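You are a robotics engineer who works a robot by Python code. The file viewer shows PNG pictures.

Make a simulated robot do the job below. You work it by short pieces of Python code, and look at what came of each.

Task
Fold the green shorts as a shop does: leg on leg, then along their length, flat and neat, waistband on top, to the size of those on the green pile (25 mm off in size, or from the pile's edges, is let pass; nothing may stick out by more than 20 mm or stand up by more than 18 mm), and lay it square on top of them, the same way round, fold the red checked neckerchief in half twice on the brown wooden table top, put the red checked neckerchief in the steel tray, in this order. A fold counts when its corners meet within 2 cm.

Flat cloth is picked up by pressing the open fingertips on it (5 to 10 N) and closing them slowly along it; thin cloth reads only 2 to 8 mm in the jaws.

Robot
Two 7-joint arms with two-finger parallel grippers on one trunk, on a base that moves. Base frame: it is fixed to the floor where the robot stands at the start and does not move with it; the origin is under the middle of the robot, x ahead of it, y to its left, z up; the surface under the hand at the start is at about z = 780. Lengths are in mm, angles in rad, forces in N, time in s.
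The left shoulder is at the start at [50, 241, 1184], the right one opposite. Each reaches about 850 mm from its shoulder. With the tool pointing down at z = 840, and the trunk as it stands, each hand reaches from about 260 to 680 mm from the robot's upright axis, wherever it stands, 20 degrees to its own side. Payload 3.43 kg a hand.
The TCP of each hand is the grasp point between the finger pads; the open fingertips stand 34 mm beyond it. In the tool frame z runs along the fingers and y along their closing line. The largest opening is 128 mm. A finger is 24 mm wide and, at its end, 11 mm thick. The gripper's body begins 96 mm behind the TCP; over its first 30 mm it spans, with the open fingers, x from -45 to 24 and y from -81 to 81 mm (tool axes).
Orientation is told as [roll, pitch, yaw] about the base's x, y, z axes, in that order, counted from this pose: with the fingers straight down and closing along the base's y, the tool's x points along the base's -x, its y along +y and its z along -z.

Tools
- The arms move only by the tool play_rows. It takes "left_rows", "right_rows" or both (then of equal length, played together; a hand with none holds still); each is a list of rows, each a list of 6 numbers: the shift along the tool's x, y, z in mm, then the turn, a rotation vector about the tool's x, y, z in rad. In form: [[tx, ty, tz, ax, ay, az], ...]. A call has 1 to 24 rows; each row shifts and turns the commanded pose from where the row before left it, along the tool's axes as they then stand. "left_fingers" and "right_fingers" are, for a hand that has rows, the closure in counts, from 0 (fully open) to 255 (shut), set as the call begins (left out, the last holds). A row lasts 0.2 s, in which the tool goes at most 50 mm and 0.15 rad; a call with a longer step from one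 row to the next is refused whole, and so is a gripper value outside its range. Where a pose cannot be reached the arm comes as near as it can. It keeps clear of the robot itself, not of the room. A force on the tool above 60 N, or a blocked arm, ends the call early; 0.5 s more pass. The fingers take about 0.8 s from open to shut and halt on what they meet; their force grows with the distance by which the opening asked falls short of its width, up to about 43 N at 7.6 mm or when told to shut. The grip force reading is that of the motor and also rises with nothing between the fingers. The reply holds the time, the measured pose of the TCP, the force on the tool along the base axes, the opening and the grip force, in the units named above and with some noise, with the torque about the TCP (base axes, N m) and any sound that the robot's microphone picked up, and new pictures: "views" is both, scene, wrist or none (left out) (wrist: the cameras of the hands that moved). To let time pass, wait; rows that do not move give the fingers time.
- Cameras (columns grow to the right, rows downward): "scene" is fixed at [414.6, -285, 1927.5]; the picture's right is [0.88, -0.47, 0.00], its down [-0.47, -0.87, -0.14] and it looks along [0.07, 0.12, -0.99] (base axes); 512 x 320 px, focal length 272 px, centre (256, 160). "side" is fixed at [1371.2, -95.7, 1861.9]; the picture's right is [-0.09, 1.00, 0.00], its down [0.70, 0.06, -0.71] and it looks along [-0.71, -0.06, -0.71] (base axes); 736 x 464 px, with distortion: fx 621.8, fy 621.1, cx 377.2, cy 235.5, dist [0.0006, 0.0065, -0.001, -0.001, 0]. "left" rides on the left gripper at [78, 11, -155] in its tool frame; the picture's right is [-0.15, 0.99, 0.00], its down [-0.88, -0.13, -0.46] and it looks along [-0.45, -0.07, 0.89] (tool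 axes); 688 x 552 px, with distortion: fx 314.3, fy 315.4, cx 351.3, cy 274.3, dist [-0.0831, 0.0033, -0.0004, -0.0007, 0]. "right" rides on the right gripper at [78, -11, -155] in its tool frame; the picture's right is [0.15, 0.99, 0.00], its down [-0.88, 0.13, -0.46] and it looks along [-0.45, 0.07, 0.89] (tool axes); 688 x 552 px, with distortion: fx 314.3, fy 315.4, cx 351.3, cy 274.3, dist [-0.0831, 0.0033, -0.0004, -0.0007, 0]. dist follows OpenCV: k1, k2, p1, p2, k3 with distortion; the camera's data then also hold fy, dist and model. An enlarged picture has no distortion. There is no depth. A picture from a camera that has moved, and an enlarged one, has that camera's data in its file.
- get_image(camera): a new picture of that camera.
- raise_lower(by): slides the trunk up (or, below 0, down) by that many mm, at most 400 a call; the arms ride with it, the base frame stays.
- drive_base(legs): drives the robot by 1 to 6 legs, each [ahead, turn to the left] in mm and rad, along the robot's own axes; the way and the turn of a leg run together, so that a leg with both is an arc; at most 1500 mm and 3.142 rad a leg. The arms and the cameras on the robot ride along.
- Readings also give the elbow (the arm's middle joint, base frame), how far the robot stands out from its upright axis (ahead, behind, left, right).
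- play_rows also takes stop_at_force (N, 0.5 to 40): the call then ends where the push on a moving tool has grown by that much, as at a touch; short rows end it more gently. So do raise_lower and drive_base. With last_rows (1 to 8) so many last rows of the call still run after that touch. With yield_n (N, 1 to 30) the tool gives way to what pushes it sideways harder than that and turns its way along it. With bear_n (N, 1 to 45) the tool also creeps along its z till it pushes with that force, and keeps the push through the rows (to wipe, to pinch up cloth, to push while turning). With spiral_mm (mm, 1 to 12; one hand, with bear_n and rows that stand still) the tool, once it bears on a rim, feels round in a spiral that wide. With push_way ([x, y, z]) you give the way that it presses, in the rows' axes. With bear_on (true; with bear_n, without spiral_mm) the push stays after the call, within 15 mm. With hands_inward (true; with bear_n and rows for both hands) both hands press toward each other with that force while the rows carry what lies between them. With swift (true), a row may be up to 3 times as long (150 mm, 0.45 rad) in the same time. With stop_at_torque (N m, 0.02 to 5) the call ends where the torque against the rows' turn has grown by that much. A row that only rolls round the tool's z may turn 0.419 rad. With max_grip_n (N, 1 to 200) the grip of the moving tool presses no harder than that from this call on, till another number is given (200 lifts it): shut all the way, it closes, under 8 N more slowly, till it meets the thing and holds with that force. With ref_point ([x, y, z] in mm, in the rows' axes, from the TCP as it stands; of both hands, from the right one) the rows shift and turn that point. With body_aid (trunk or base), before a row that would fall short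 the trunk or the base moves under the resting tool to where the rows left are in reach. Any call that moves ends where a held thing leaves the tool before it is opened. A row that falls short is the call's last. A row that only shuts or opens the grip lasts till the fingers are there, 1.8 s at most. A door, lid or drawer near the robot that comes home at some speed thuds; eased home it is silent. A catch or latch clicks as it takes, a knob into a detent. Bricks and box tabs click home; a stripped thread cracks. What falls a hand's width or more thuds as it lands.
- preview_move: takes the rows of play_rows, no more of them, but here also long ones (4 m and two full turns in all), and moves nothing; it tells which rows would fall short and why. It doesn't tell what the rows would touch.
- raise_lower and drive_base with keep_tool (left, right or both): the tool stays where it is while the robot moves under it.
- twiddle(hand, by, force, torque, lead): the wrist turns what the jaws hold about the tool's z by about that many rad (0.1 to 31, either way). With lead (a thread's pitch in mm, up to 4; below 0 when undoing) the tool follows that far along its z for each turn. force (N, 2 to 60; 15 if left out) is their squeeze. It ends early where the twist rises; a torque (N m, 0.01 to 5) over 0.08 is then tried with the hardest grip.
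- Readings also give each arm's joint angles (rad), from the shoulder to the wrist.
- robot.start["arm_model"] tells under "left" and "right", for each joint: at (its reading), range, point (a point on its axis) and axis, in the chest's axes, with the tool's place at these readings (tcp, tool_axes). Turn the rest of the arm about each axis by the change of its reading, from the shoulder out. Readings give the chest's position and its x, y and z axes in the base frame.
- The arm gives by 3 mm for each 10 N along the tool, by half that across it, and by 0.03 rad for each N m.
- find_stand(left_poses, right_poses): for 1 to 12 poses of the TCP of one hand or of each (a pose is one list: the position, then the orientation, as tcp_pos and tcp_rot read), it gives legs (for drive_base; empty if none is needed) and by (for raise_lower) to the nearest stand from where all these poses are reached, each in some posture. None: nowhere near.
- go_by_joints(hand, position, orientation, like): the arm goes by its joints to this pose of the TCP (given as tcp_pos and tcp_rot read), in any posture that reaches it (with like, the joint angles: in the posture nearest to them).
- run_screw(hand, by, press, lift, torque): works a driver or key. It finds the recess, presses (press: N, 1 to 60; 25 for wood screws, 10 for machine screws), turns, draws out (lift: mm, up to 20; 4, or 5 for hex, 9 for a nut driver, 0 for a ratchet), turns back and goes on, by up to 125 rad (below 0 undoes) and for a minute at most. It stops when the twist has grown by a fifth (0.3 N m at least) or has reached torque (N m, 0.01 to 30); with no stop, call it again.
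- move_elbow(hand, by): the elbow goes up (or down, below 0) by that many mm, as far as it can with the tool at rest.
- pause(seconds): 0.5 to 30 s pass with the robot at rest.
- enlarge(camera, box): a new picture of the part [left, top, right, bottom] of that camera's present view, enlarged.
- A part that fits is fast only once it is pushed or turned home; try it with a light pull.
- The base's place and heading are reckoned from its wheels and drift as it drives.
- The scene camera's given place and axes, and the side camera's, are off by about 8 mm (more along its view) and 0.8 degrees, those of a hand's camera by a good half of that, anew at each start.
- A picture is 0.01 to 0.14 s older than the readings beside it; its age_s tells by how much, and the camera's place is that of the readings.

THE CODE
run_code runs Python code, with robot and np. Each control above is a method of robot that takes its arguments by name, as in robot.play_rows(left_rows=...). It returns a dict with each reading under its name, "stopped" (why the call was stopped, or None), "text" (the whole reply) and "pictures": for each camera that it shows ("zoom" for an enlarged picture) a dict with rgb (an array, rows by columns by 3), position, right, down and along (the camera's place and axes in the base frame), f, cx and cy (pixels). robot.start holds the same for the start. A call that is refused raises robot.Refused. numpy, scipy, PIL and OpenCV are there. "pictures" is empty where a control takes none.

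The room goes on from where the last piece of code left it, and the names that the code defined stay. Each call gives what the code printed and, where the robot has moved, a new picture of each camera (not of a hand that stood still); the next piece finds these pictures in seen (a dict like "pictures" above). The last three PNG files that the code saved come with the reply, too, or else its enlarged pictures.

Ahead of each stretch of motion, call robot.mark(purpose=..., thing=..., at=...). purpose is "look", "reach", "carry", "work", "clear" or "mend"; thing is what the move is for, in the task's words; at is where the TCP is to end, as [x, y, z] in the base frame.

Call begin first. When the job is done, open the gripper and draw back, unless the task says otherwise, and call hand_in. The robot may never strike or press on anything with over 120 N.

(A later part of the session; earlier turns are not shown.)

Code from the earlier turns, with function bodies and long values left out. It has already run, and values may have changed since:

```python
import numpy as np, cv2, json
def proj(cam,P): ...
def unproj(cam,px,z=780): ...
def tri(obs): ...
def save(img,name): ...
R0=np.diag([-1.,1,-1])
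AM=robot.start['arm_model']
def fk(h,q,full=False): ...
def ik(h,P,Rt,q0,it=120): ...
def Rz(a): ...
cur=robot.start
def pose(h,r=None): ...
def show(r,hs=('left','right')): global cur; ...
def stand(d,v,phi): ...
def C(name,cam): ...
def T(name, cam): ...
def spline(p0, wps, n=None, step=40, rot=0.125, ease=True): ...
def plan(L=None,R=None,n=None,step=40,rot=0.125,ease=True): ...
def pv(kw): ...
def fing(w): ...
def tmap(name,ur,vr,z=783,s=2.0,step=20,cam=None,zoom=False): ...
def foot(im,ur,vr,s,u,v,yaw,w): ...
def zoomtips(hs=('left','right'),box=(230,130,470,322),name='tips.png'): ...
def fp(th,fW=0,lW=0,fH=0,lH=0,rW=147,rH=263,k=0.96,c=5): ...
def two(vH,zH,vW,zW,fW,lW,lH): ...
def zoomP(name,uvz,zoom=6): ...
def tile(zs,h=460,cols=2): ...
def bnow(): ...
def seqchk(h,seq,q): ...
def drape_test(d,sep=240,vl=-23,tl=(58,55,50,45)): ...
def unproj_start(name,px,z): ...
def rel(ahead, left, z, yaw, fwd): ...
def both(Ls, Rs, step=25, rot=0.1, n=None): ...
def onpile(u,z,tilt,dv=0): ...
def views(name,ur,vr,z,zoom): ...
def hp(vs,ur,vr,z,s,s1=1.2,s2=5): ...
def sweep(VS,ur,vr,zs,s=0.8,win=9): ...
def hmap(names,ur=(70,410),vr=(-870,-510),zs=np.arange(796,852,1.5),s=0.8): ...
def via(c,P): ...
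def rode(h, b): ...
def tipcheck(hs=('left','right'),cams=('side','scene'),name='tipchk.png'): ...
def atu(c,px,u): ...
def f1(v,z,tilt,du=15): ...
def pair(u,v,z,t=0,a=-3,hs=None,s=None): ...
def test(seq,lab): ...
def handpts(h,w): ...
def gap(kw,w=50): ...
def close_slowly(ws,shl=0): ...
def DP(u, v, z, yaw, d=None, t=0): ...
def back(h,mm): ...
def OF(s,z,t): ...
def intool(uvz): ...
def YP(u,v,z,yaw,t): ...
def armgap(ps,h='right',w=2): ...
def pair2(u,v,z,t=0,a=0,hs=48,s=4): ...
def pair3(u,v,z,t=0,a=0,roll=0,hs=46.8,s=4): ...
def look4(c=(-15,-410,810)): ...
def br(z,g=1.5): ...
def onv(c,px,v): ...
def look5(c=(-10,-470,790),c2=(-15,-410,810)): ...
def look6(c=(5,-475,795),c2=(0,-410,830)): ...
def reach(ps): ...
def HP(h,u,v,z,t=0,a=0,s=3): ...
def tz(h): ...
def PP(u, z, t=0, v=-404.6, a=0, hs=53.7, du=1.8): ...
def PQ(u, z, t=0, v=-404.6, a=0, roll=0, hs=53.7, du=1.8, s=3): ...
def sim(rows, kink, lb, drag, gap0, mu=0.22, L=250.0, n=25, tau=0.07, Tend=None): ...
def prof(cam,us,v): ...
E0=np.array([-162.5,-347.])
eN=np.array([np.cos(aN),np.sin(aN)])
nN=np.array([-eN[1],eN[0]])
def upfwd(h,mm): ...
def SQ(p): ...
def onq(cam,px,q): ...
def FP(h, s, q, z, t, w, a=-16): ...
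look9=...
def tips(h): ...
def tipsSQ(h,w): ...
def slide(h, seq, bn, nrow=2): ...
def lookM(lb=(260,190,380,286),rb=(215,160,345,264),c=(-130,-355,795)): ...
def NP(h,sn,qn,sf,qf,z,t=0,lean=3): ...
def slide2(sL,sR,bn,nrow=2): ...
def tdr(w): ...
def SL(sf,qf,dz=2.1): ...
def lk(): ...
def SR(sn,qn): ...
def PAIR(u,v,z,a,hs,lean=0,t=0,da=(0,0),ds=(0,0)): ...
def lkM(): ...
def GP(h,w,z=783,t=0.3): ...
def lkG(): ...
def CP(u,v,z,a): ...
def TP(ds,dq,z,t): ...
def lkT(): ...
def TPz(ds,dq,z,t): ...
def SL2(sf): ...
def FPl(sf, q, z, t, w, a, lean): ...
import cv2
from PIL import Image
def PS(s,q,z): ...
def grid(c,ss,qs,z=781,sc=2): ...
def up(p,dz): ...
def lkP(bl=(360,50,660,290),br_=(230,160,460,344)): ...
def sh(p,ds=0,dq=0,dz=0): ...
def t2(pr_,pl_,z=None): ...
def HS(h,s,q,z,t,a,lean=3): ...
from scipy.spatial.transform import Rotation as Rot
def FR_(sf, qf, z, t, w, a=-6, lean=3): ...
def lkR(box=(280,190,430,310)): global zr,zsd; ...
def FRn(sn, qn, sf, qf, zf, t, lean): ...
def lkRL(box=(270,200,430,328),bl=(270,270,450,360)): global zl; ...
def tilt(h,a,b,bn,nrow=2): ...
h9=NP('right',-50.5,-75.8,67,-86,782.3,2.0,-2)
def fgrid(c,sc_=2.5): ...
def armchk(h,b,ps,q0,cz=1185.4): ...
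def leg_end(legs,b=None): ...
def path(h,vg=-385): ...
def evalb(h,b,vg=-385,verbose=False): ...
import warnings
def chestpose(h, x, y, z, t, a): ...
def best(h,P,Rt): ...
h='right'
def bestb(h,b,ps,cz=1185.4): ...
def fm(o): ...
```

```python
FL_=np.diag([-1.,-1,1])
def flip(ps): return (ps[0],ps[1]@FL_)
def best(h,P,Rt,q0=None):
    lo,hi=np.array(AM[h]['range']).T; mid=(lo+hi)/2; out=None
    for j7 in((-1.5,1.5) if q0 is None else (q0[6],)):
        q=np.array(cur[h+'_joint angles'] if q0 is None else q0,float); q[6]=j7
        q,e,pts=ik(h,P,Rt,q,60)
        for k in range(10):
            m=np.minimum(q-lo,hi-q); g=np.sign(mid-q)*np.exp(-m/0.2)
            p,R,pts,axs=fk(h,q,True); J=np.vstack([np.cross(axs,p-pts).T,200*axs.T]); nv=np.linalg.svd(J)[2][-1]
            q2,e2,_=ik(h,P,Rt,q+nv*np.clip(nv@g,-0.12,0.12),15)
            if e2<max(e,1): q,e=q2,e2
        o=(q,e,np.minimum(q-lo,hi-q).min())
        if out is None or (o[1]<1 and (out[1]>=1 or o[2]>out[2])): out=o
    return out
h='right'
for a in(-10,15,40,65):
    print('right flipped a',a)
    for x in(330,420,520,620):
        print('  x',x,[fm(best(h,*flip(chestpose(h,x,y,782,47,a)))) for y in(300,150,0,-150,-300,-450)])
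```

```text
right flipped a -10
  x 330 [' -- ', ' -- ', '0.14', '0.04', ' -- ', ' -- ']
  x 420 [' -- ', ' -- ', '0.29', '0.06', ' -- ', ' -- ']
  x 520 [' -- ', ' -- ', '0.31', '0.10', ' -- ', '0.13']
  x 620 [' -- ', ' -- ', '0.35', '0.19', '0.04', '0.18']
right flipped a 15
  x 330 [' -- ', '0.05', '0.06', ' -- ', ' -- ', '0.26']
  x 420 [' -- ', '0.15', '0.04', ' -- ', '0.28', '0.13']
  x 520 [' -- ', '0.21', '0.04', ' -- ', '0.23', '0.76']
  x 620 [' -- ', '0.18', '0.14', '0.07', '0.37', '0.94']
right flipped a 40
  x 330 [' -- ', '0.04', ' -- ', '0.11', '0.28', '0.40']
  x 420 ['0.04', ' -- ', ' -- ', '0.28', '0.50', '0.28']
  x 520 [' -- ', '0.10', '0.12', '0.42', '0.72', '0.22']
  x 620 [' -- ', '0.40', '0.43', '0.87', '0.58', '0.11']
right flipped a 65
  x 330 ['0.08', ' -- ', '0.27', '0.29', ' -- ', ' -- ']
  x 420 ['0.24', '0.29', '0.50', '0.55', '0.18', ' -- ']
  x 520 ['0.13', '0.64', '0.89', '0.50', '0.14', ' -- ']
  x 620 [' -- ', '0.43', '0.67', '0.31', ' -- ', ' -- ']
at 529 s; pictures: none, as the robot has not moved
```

```python
h10=NP('right',-50.5,-75.8,60,-91,782.3,2.4,-2)
robot.mark(purpose='clear',thing='red checked neckerchief',at=[float(x) for x in up(h10[0],45)[0]])
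r=slide('right',[h9,h10],10,nrow=1)
r=robot.play_rows(**plan(L=[up(pose('left'),32)],R=[up(pose('right'),36)],n=4)); show(r)
def gridT(c,ss,qs,z=781,sc=2,uv=False):
    im=cv2.resize(c['rgb'],None,fx=sc,fy=sc,interpolation=cv2.INTER_CUBIC).copy()
    for s in ss:
        for q in qs:
            P=np.array([s,q,z],float) if uv else np.r_[E0+s*eN+q*nN,z]
            p=np.array(proj(c,P)).ravel()*sc
            if 0<=p[0]<im.shape[1] and 0<=p[1]<im.shape[0]:
                cv2.circle(im,(int(p[0]),int(p[1])),2,(0,0,255),-1)
                cv2.putText(im,f'{s},{q}',(int(p[0])+3,int(p[1])-3),cv2.FONT_HERSHEY_SIMPLEX,0.35,(0,0,160),1,cv2.LINE_AA)
    return im
zs=look9((225,190,475,390),(230,170,480,370),c=(-140,-360,795),zm=5)
```

```text
t 530.0 stopped None base [199.0, -501.5, 0.837] chest z 1185.4
  left tip uvz [-151.8 -309.3  782.3] zaxis [-0.01 -0.05 -1.  ] F [-3.  -1.2 16.4] w 80.4 g 0.9 q [ 1.38  0.29 -1.72  1.38 -1.67  1.33  1.76]
  right tip uvz [-169.9 -430.9  783.2] zaxis [ 0.01 -0.03 -1.  ] F [ 2.7 -1.5 11.4] w 110.8 g 0.0 q [ 1.42  0.29 -1.82  1.75 -1.76  1.34 -2.21]
    [array([-49. , -76.5, 782.3]), array([ 60.7, -91.5, 784.2])] [0.56, 1.18, 0.25]
t 531.3 stopped None base [199.0, -501.5, 0.837] chest z 1185.3
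  left tip uvz [-151.7 -309.3  806.7] zaxis [ 0.   -0.06 -1.  ] F [-0.6 -0.4  0.7] w 80.2 g 0.1 q [ 1.41  0.32 -1.7   1.44 -1.65  1.36  1.77]
  right tip uvz [-168.  -432.   813.5] zaxis [ 0.02 -0.05 -1.  ] F [ 1.6 -0.5 -1. ] w 110.8 g 0.1 q [ 1.47  0.29 -1.79  1.78 -1.71  1.4  -2.19]
at 531 s; pictures: scene, right, left, side, now.png
```

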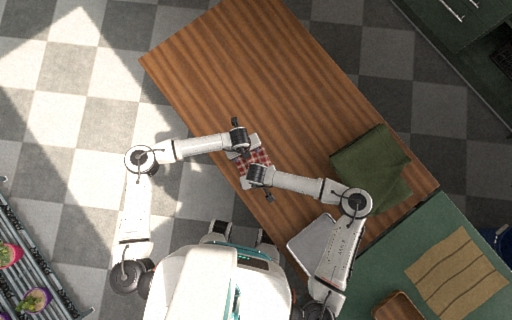

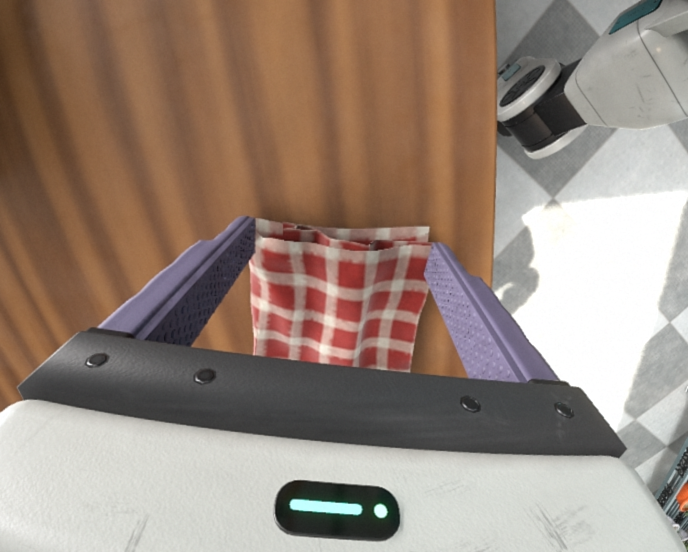

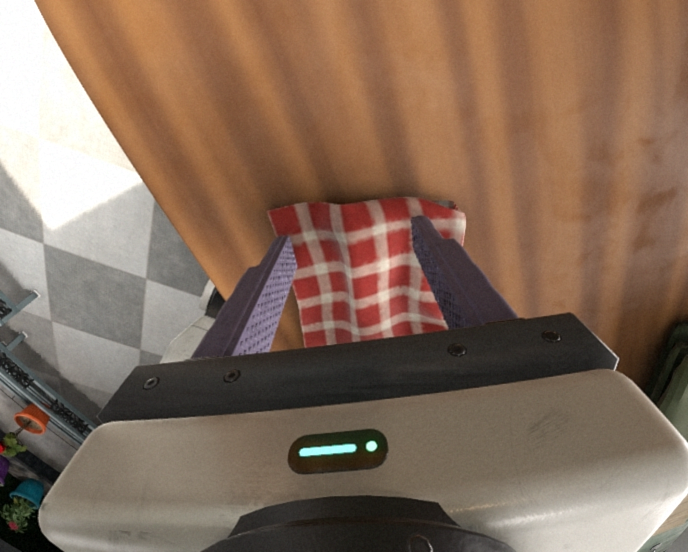

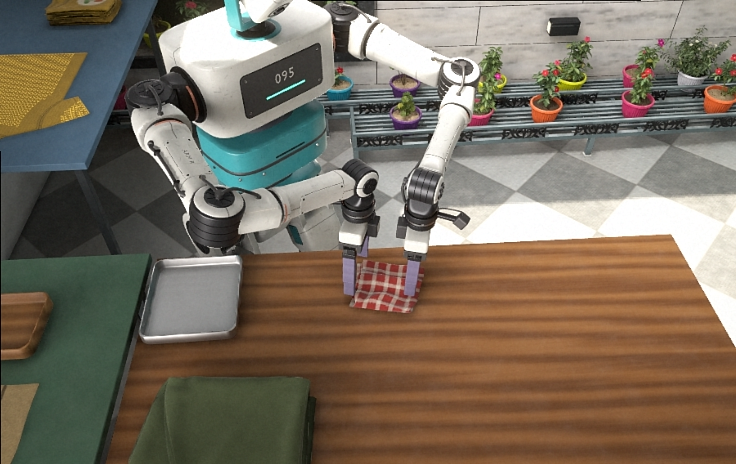

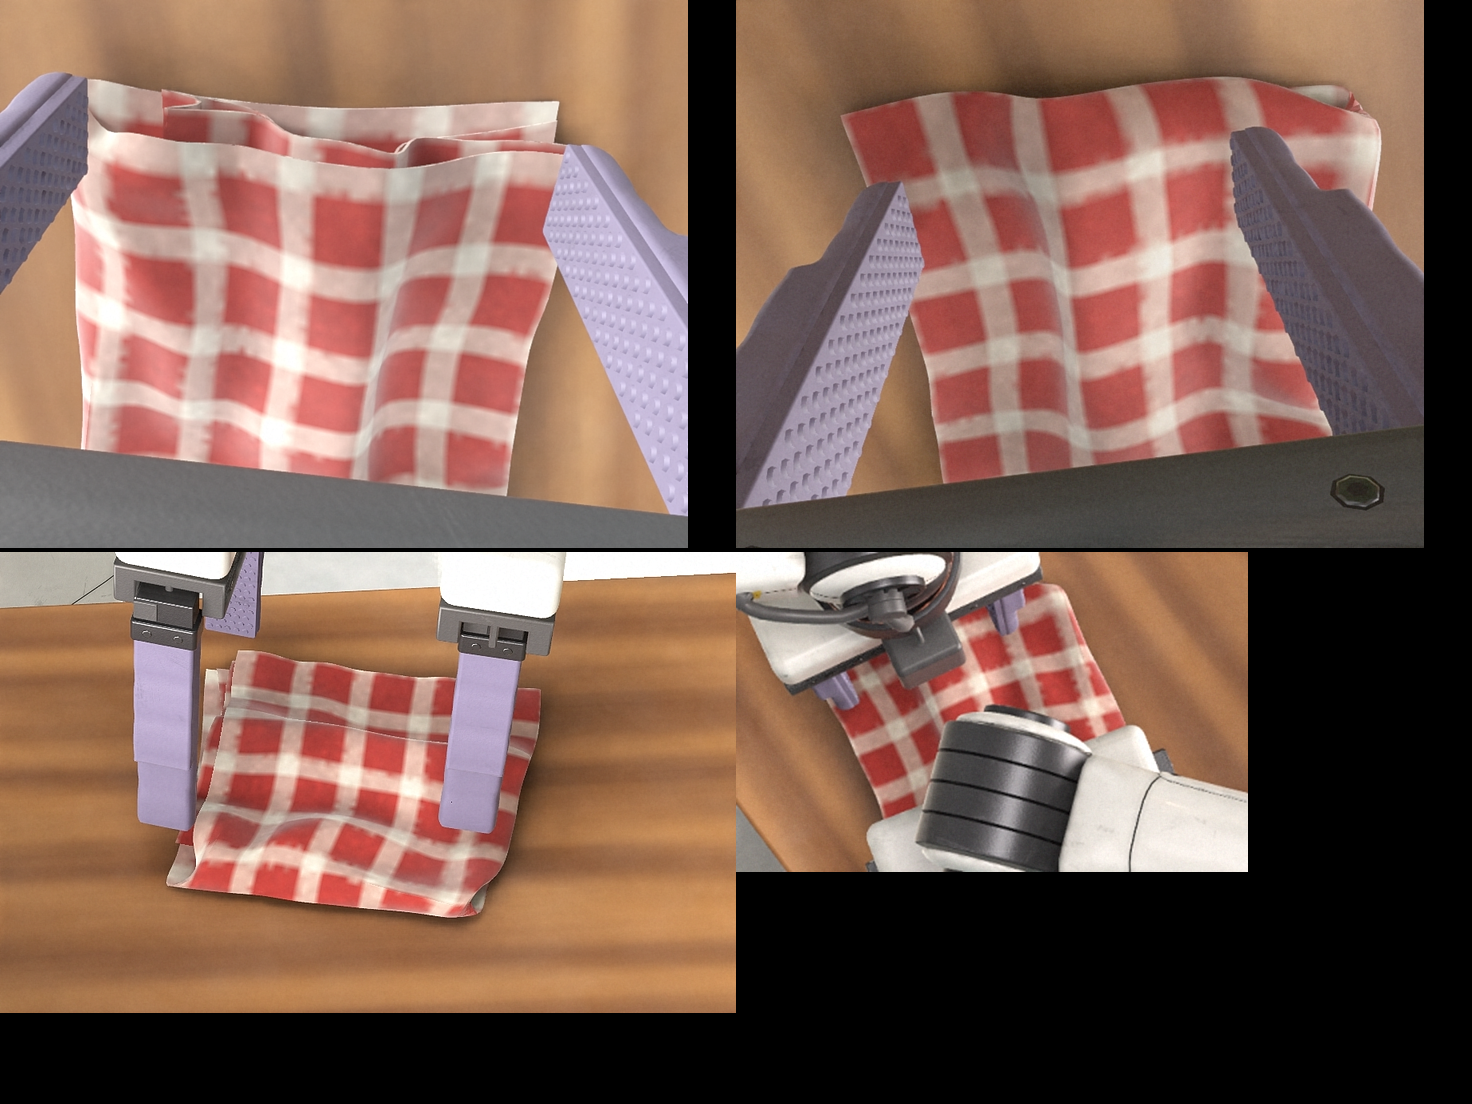

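```python
z1=T('right',robot.enlarge(camera='right',box=[390,205,460,261])['pictures']['zoom'])
z2=zoomP('side',(-232,-412,786),14)
z3=T('left',robot.enlarge(camera='left',box=[250,185,320,241])['pictures']['zoom'])
z4=zoomP('side',(-195,-290,786),14)
save(tile([z1,z2,z3,z4]),'now.png'); print([z['rgb'].shape for z in (z1,z2,z3,z4)])
```

```text
[(548, 688, 3), (461, 736, 3), (548, 688, 3), (461, 736, 3)]
at 531 s; pictures: now.png
```

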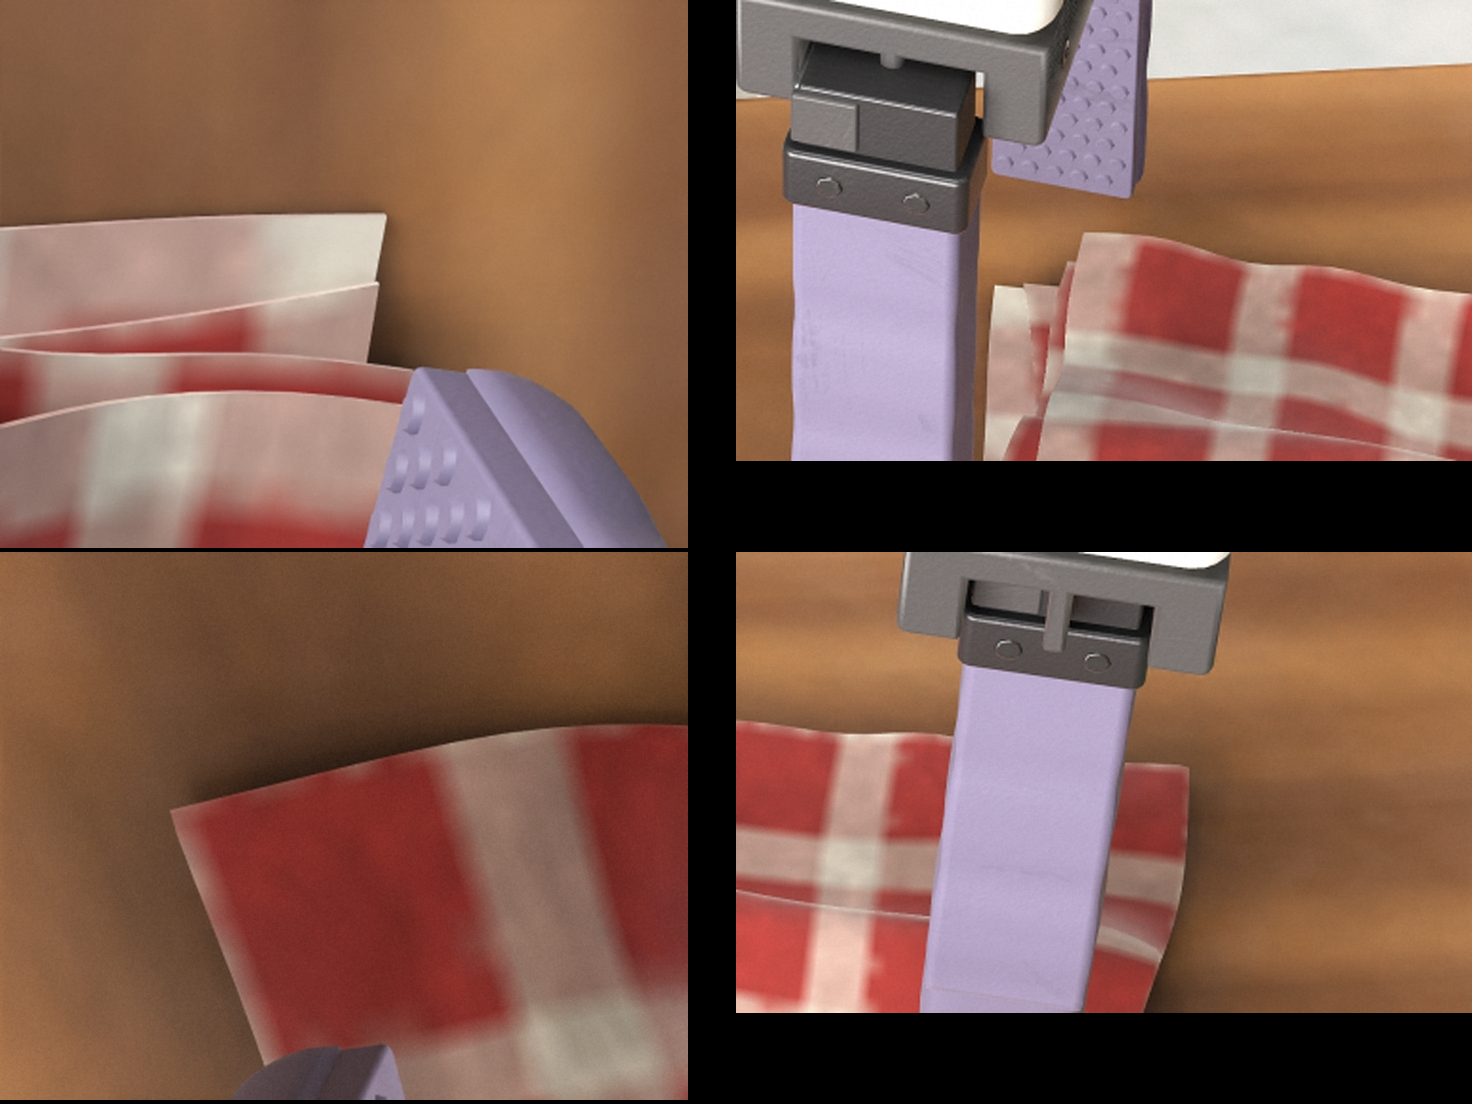

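```python
zr=T('right',robot.enlarge(camera='right',box=[240,190,450,300])['pictures']['zoom'])
zl=T('left',robot.enlarge(camera='left',box=[250,170,480,300])['pictures']['zoom'])
Image.fromarray(gridT(zr,range(-70,100,10),range(-100,-50,10),z=782)).save('gr.png')
Image.fromarray(gridT(zl,range(-60,110,10),range(0,80,10),z=785)).save('gl.png')
print('NL',SQ(tri([(z1,(386,214)),(z2,(994-736,286))])),'NR',SQ(tri([(z1,(378,283)),(z2,(1024-736,285))])),'Mf',SQ(tri([(z3,(171,810-552)),(z4,(1189-736,767-552))])))
for z in(786,790,794): print('FL',z,SQ(unproj(z2,(1084-736,233),z)))
print(tipsSQ('right',110.8),tipsSQ('left',80.2))
```

```text
NL [-51.  -91.7 782.3] NR [-50.8 -86.7 783.4] Mf [-50.9  63.6 782.8]
FL 786 [-59.5 -79.1 786. ]
FL 790 [-55.8 -78.7 790. ]
FL 794 [-52.2 -78.2 794. ]
[array([-46.9, -77.3, 811.4]), array([ 62.8, -92.4, 815.7])] [array([-35.2,  41.5, 806.1]), array([ 44.8,  36.3, 807.2])]
at 531 s; pictures: gr.png, gl.png
```

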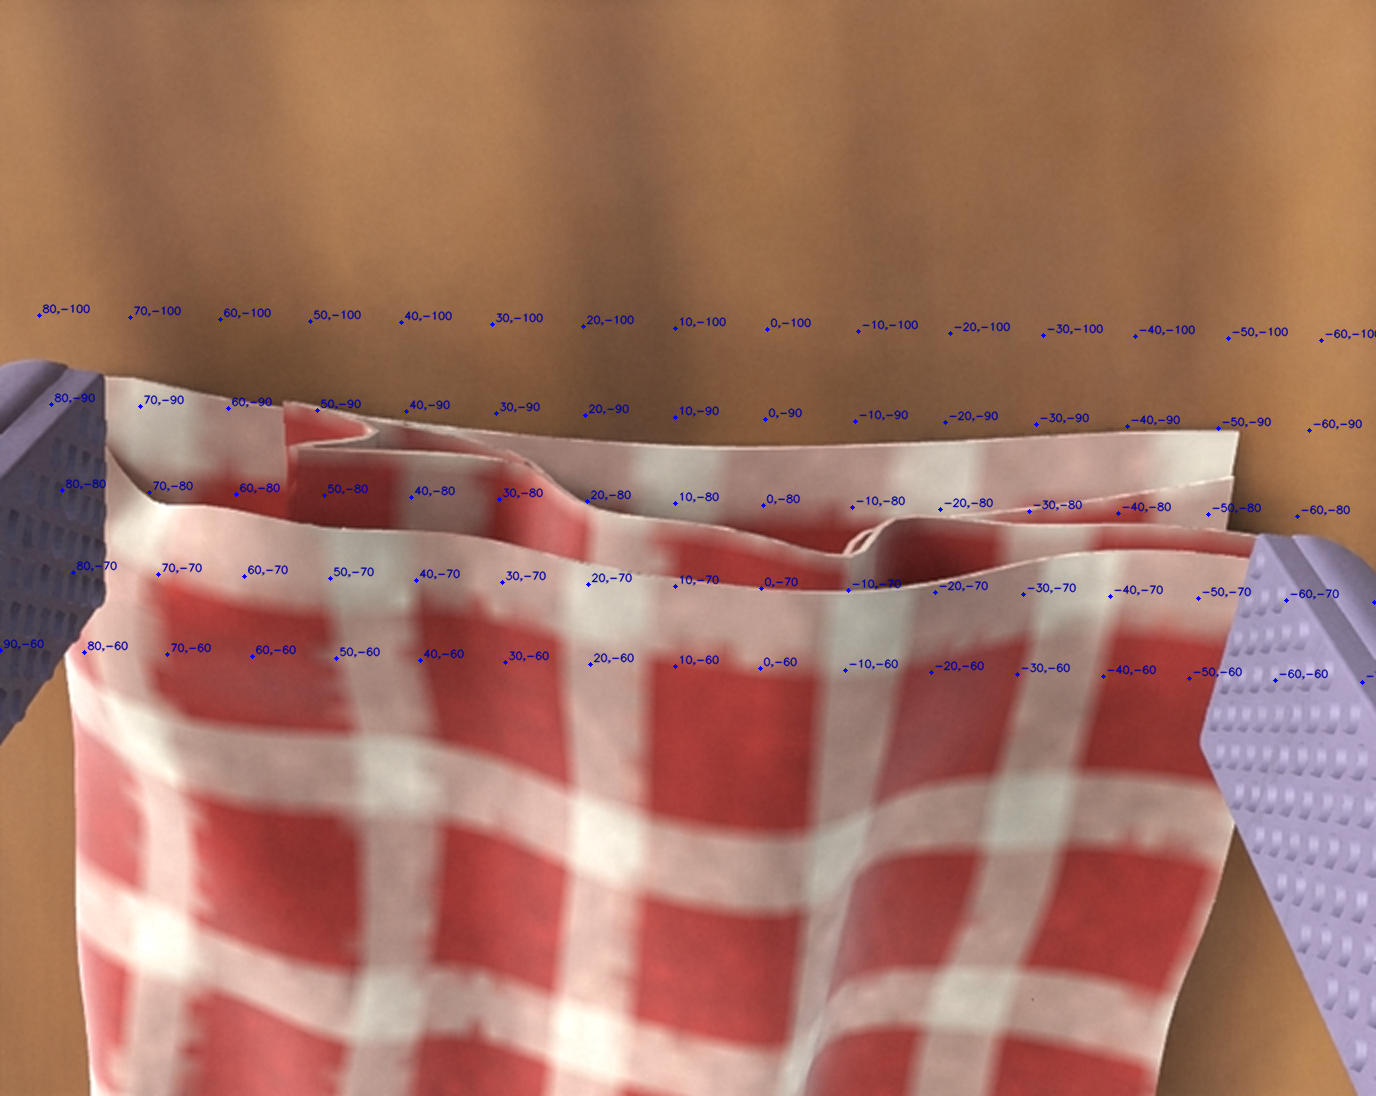

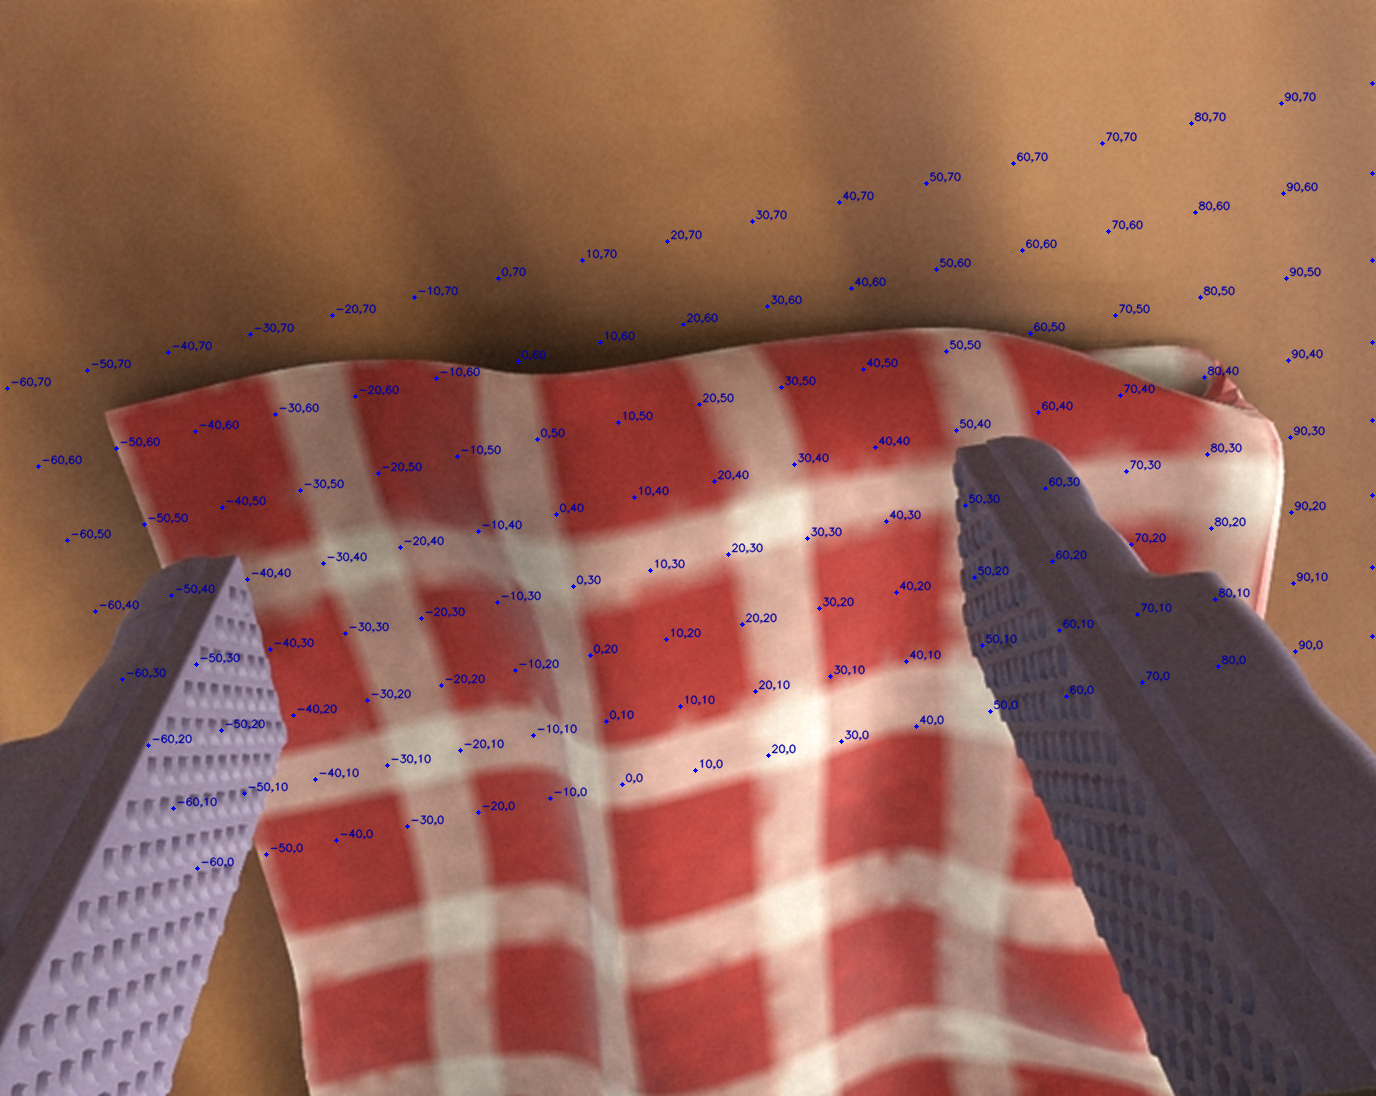

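```python
k0=NP('right',-9,-94,58,-74,783,0.9,-2); print(k0[1:])
Lp=HS('left',70,30,784,0,-9,5)
robot.mark(purpose='mend',thing='red checked neckerchief',at=[float(x) for x in k0[0][0]])
kw=plan(L=[up(Lp,30),up(Lp,14),up(Lp,1)],R=[up(k0[0],26),up(k0[0],13),up(k0[0],2)],n=9); print(gap(kw,70)); assert pv(kw) and gap(kw,70).min()>14
r=robot.play_rows(**kw,left_fingers=fing(5),right_fingers=fing(k0[1])); show(r)
print(tipsSQ('right',r['right_width']))
zr=T('right',robot.enlarge(camera='right',box=[240,190,450,330])['pictures']['zoom'])
Image.fromarray(gridT(zr,range(-70,100,10),range(-100,-50,10),z=782)).save('gr.png')
z2=zoomP('side',(-140,-365,786),6); save(z2['rgb'],'gs.png')
```

```text
(np.float64(69.93001151763174), np.float64(7.620756913892059))
[32. 32. 30. 28. 27. 25. 24. 24. 23.]
preview 9 rows 15.4 0.065 every row is in reach
t 533.9 stopped None base [199.0, -501.5, 0.837] chest z 1185.4
  left tip uvz [ -88.7 -329.   784.6] zaxis [-0.02 -0.08 -1.  ] F [ 0.5 -0.8  5.3] w 4.6 g 0.4 q [ 1.36  0.06 -1.68  1.03 -1.61  1.36  1.68]
  right tip uvz [-151.2 -433.9  785.4] zaxis [ 0.02 -0.04 -1.  ] F [ 1.4 -1.8  1.8] w 69.4 g 0.0 q [ 1.44  0.32 -1.84  1.74 -1.75  1.33 -2.67]
[array([ -8.5, -94. , 784.8]), array([ 58. , -74.1, 786.1])]
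at 534 s; pictures: scene, right, left, side, gr.png, gs.png
```

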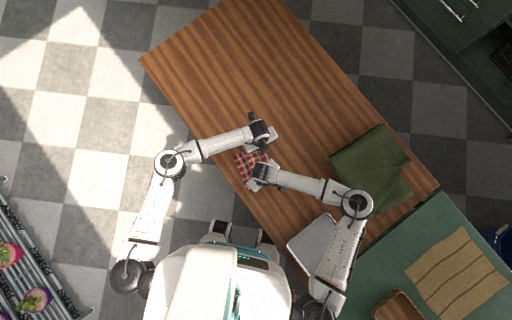

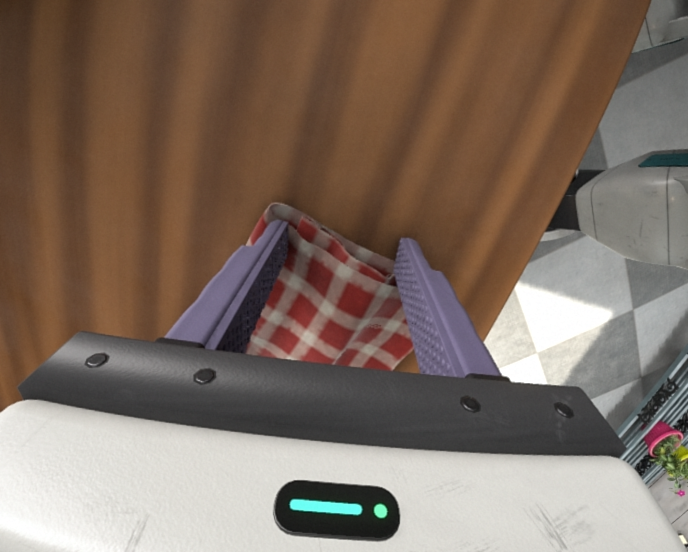

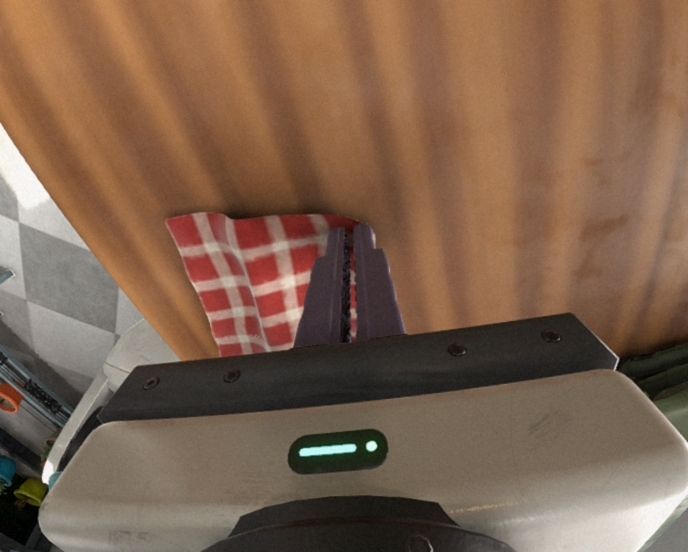

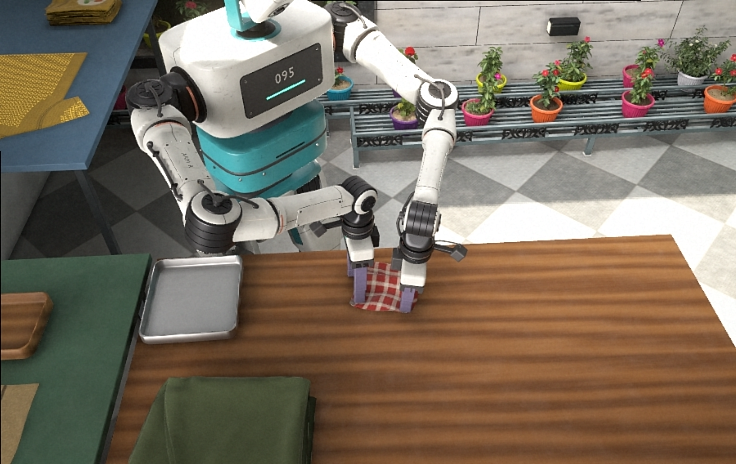

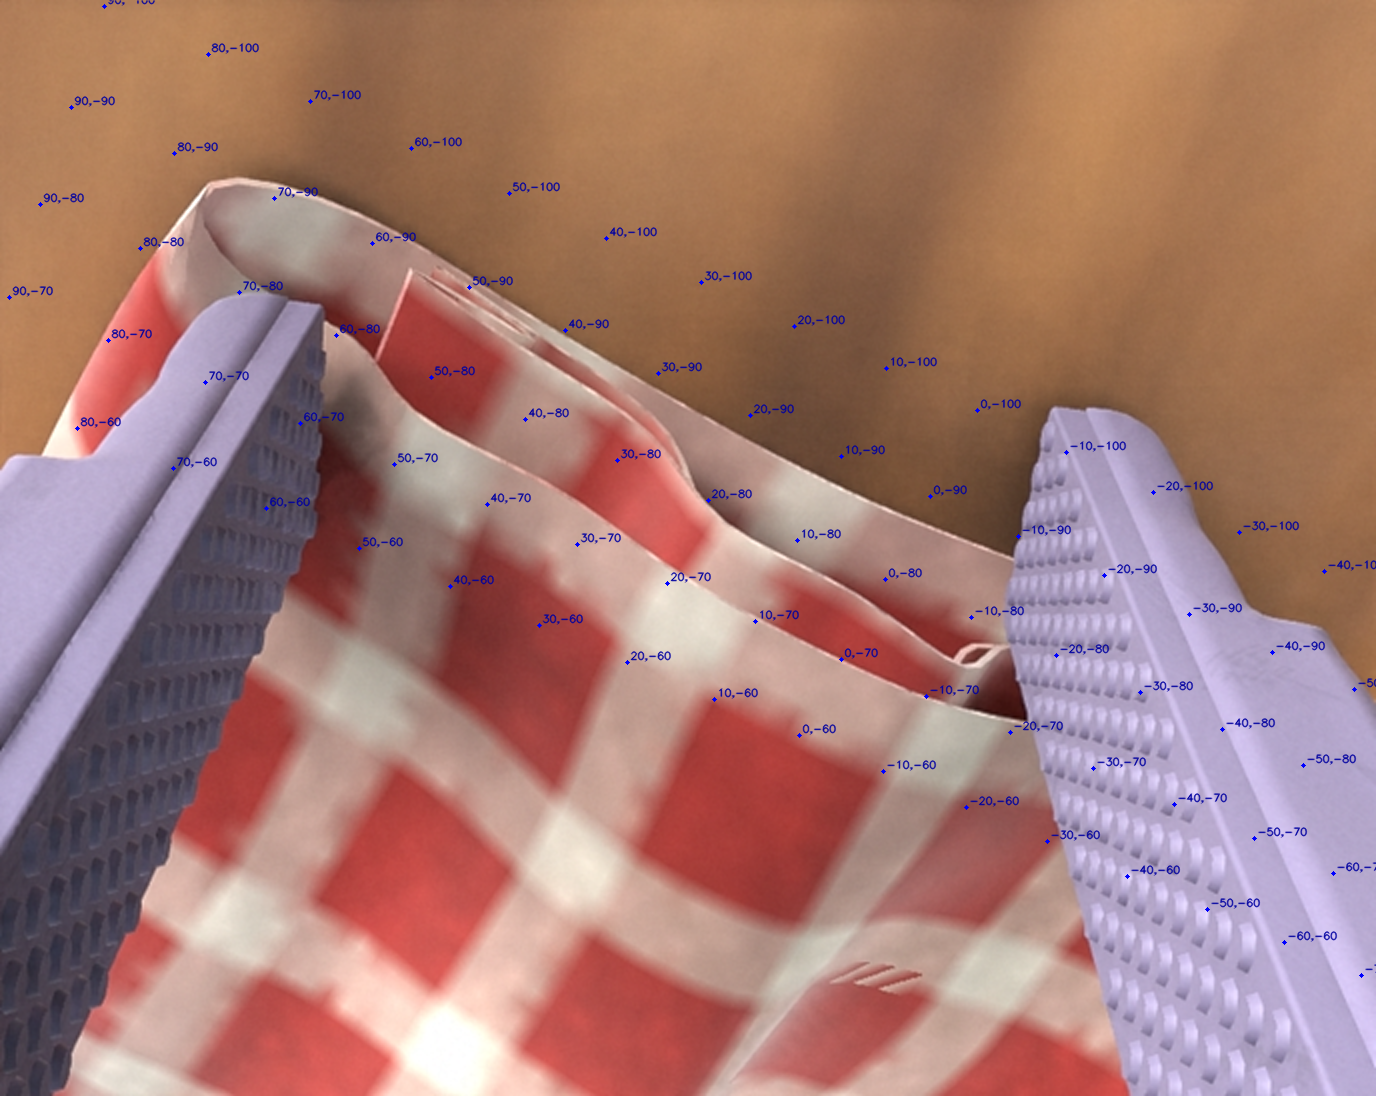

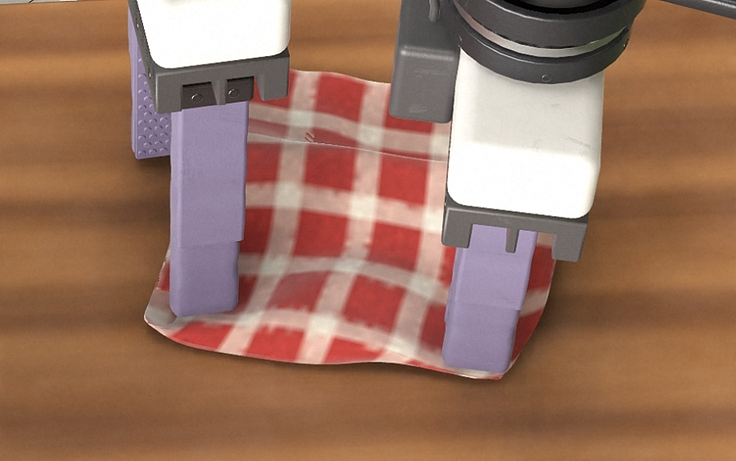

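```python
k0b=NP('right',-9,-95,58,-74.5,781,0.9,-2)
k1=NP('right',-9,-95,68,-74.5,781,0.8,-2)
robot.mark(purpose='mend',thing='red checked neckerchief',at=[float(x) for x in k1[0][0]])
kw=plan(L=[up(pose('left'),-1)],R=[k0b[0]],n=2,ease=False)
for k in kw: kw[k]+=[[0]*6]
r=robot.play_rows(**kw,bear_n=15); show(r); print(tipsSQ('right',r['right_width']))
r=slide('right',[k0b,k1],16)
zs=look9((240,190,470,374),(150,170,400,370),c=(-140,-365,786),zm=6)
```

```text
t 535.0 stopped None base [199.0, -501.5, 0.837] chest z 1185.6
  left tip uvz [ -88.2 -329.3  782.8] zaxis [-0.02 -0.08 -1.  ] F [-0.6 -1.2 14.7] w 4.6 g 0.1 q [ 1.36  0.05 -1.68  1.02 -1.61  1.35  1.67]
  right tip uvz [-151.2 -433.6  781.3] zaxis [ 0.01 -0.02 -1.  ] F [ 3.3 -3.  16.1] w 69.2 g 0.1 q [ 1.43  0.33 -1.84  1.74 -1.76  1.31 -2.68]
[array([ -8.3, -94. , 780.9]), array([ 57.8, -73.6, 781.7])]
t 535.9 stopped None base [198.9, -501.5, 0.839] chest z 1185.4
  left tip uvz [ -88.2 -329.3  782.8] zaxis [-0.02 -0.08 -1.  ] F [-0.3 -1.5 13.9] w 4.6 g 0.2 q [ 1.36  0.05 -1.68  1.02 -1.61  1.35  1.67]
  right tip uvz [-149.3 -433.5  781.2] zaxis [ 0.01 -0.02 -1.  ] F [-2.8 -0.5 11.9] w 80.2 g 0.1 q [ 1.43  0.33 -1.84  1.74 -1.75  1.31 -2.67]
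    [array([-12. , -94. , 780.9]), array([ 65.2, -72.6, 781.6])] [-0.08, 0.27, 0.43]
at 536 s; pictures: scene, right, side, now.png
```

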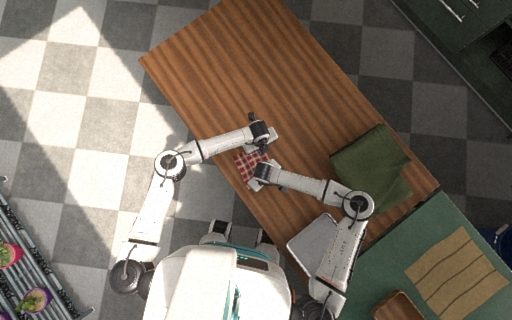

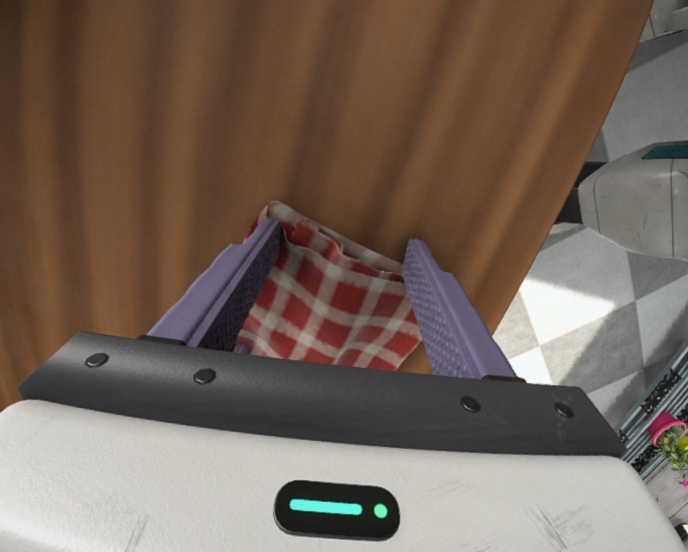

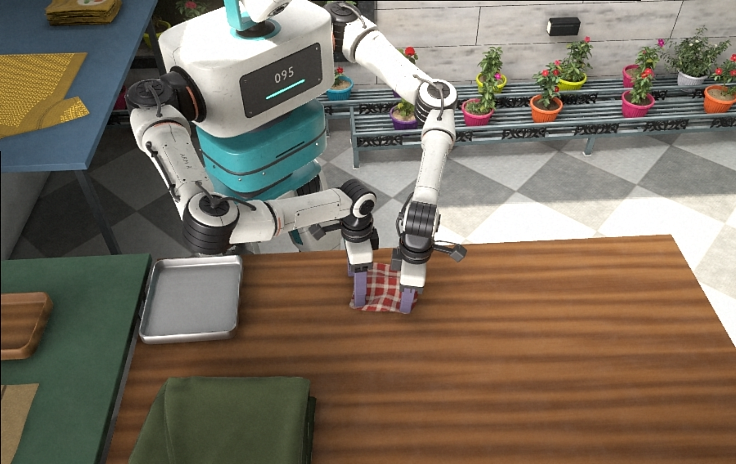

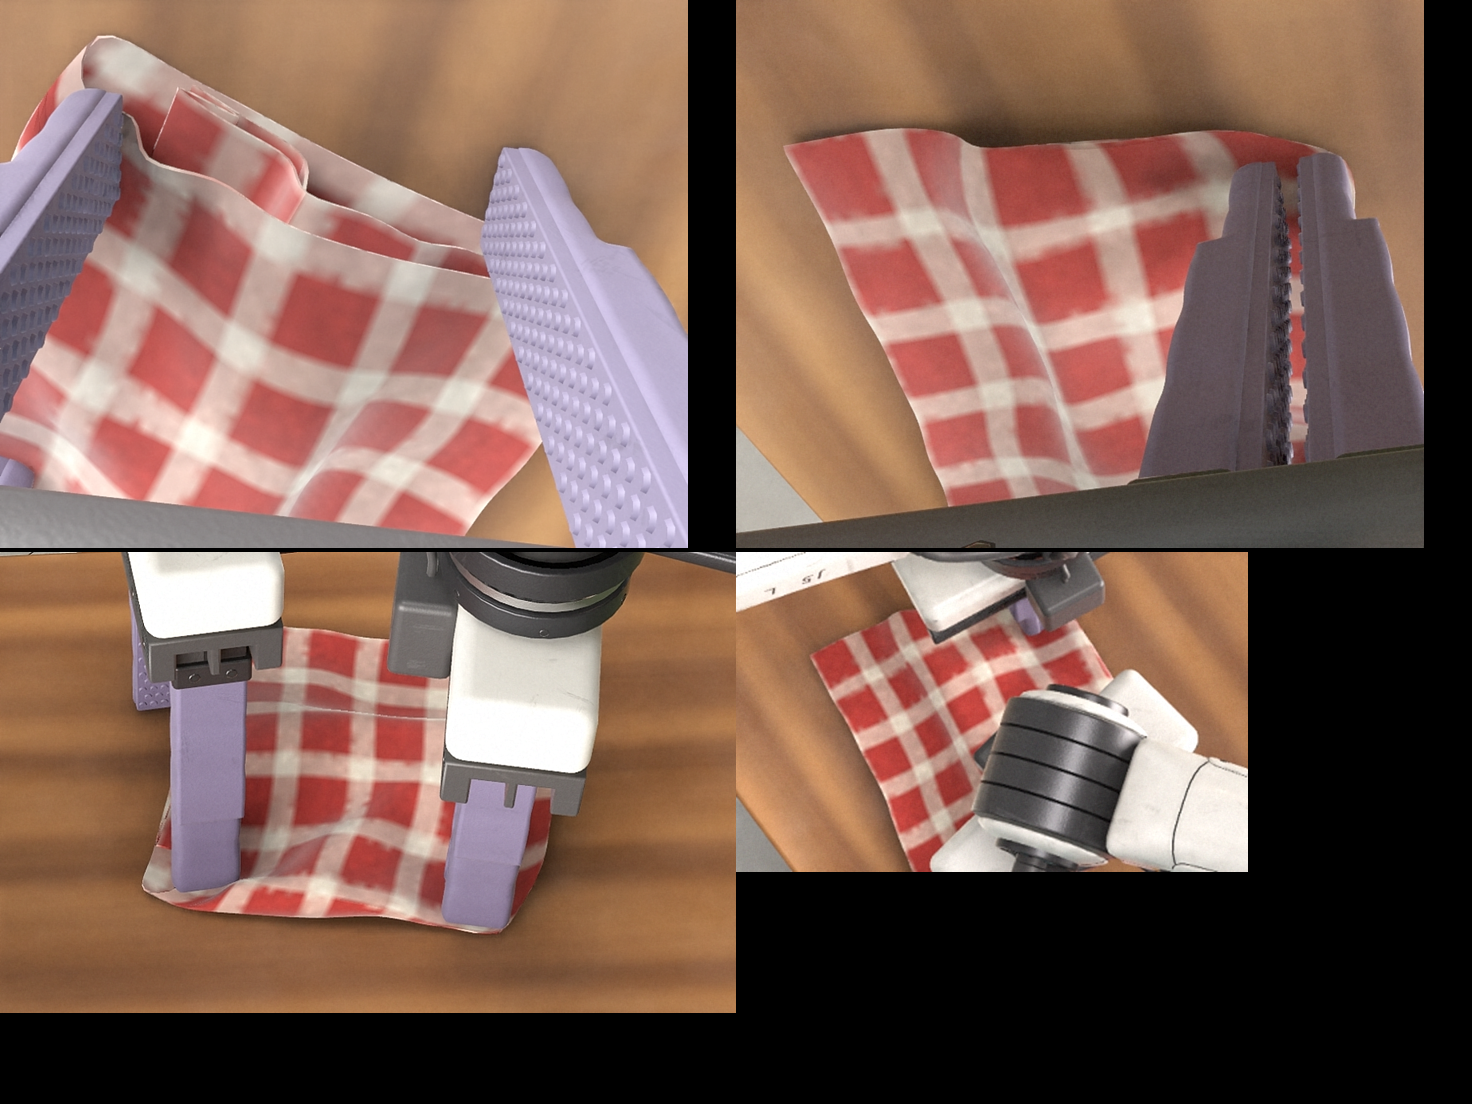

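```python
print('Mf',SQ(unproj(zs[1],(783-736,145),783)))
for nm,px,z in [('NL',(480,218),781),('FR',(485,253),785),('FL',(487,275),789),('NLmid',(385,176),781),('FLmid',(345,243),792),('fold',(95,40),786),('Rfold',(178,88),785)]:
    print(nm,SQ(unproj(zs[0],px,z)))
z5=zoomP('scene',(-215,-400,786),12); z6=T('right',robot.enlarge(camera='right',box=[380,230,500,326])['pictures']['zoom'])
save(tile([z5,z6]),'now.png')
```

```text
Mf [-49.2  62.9 783. ]
NL [-12.4 -87.8 781. ]
FR [-16.  -82.1 785. ]
FL [-17.5 -79.  789. ]
NLmid [ 11.1 -88.1 781. ]
FLmid [ 14.6 -74.6 792. ]
fold [ 77.  -92.2 786. ]
Rfold [ 58.7 -89.4 785. ]
at 536 s; pictures: now.png
```

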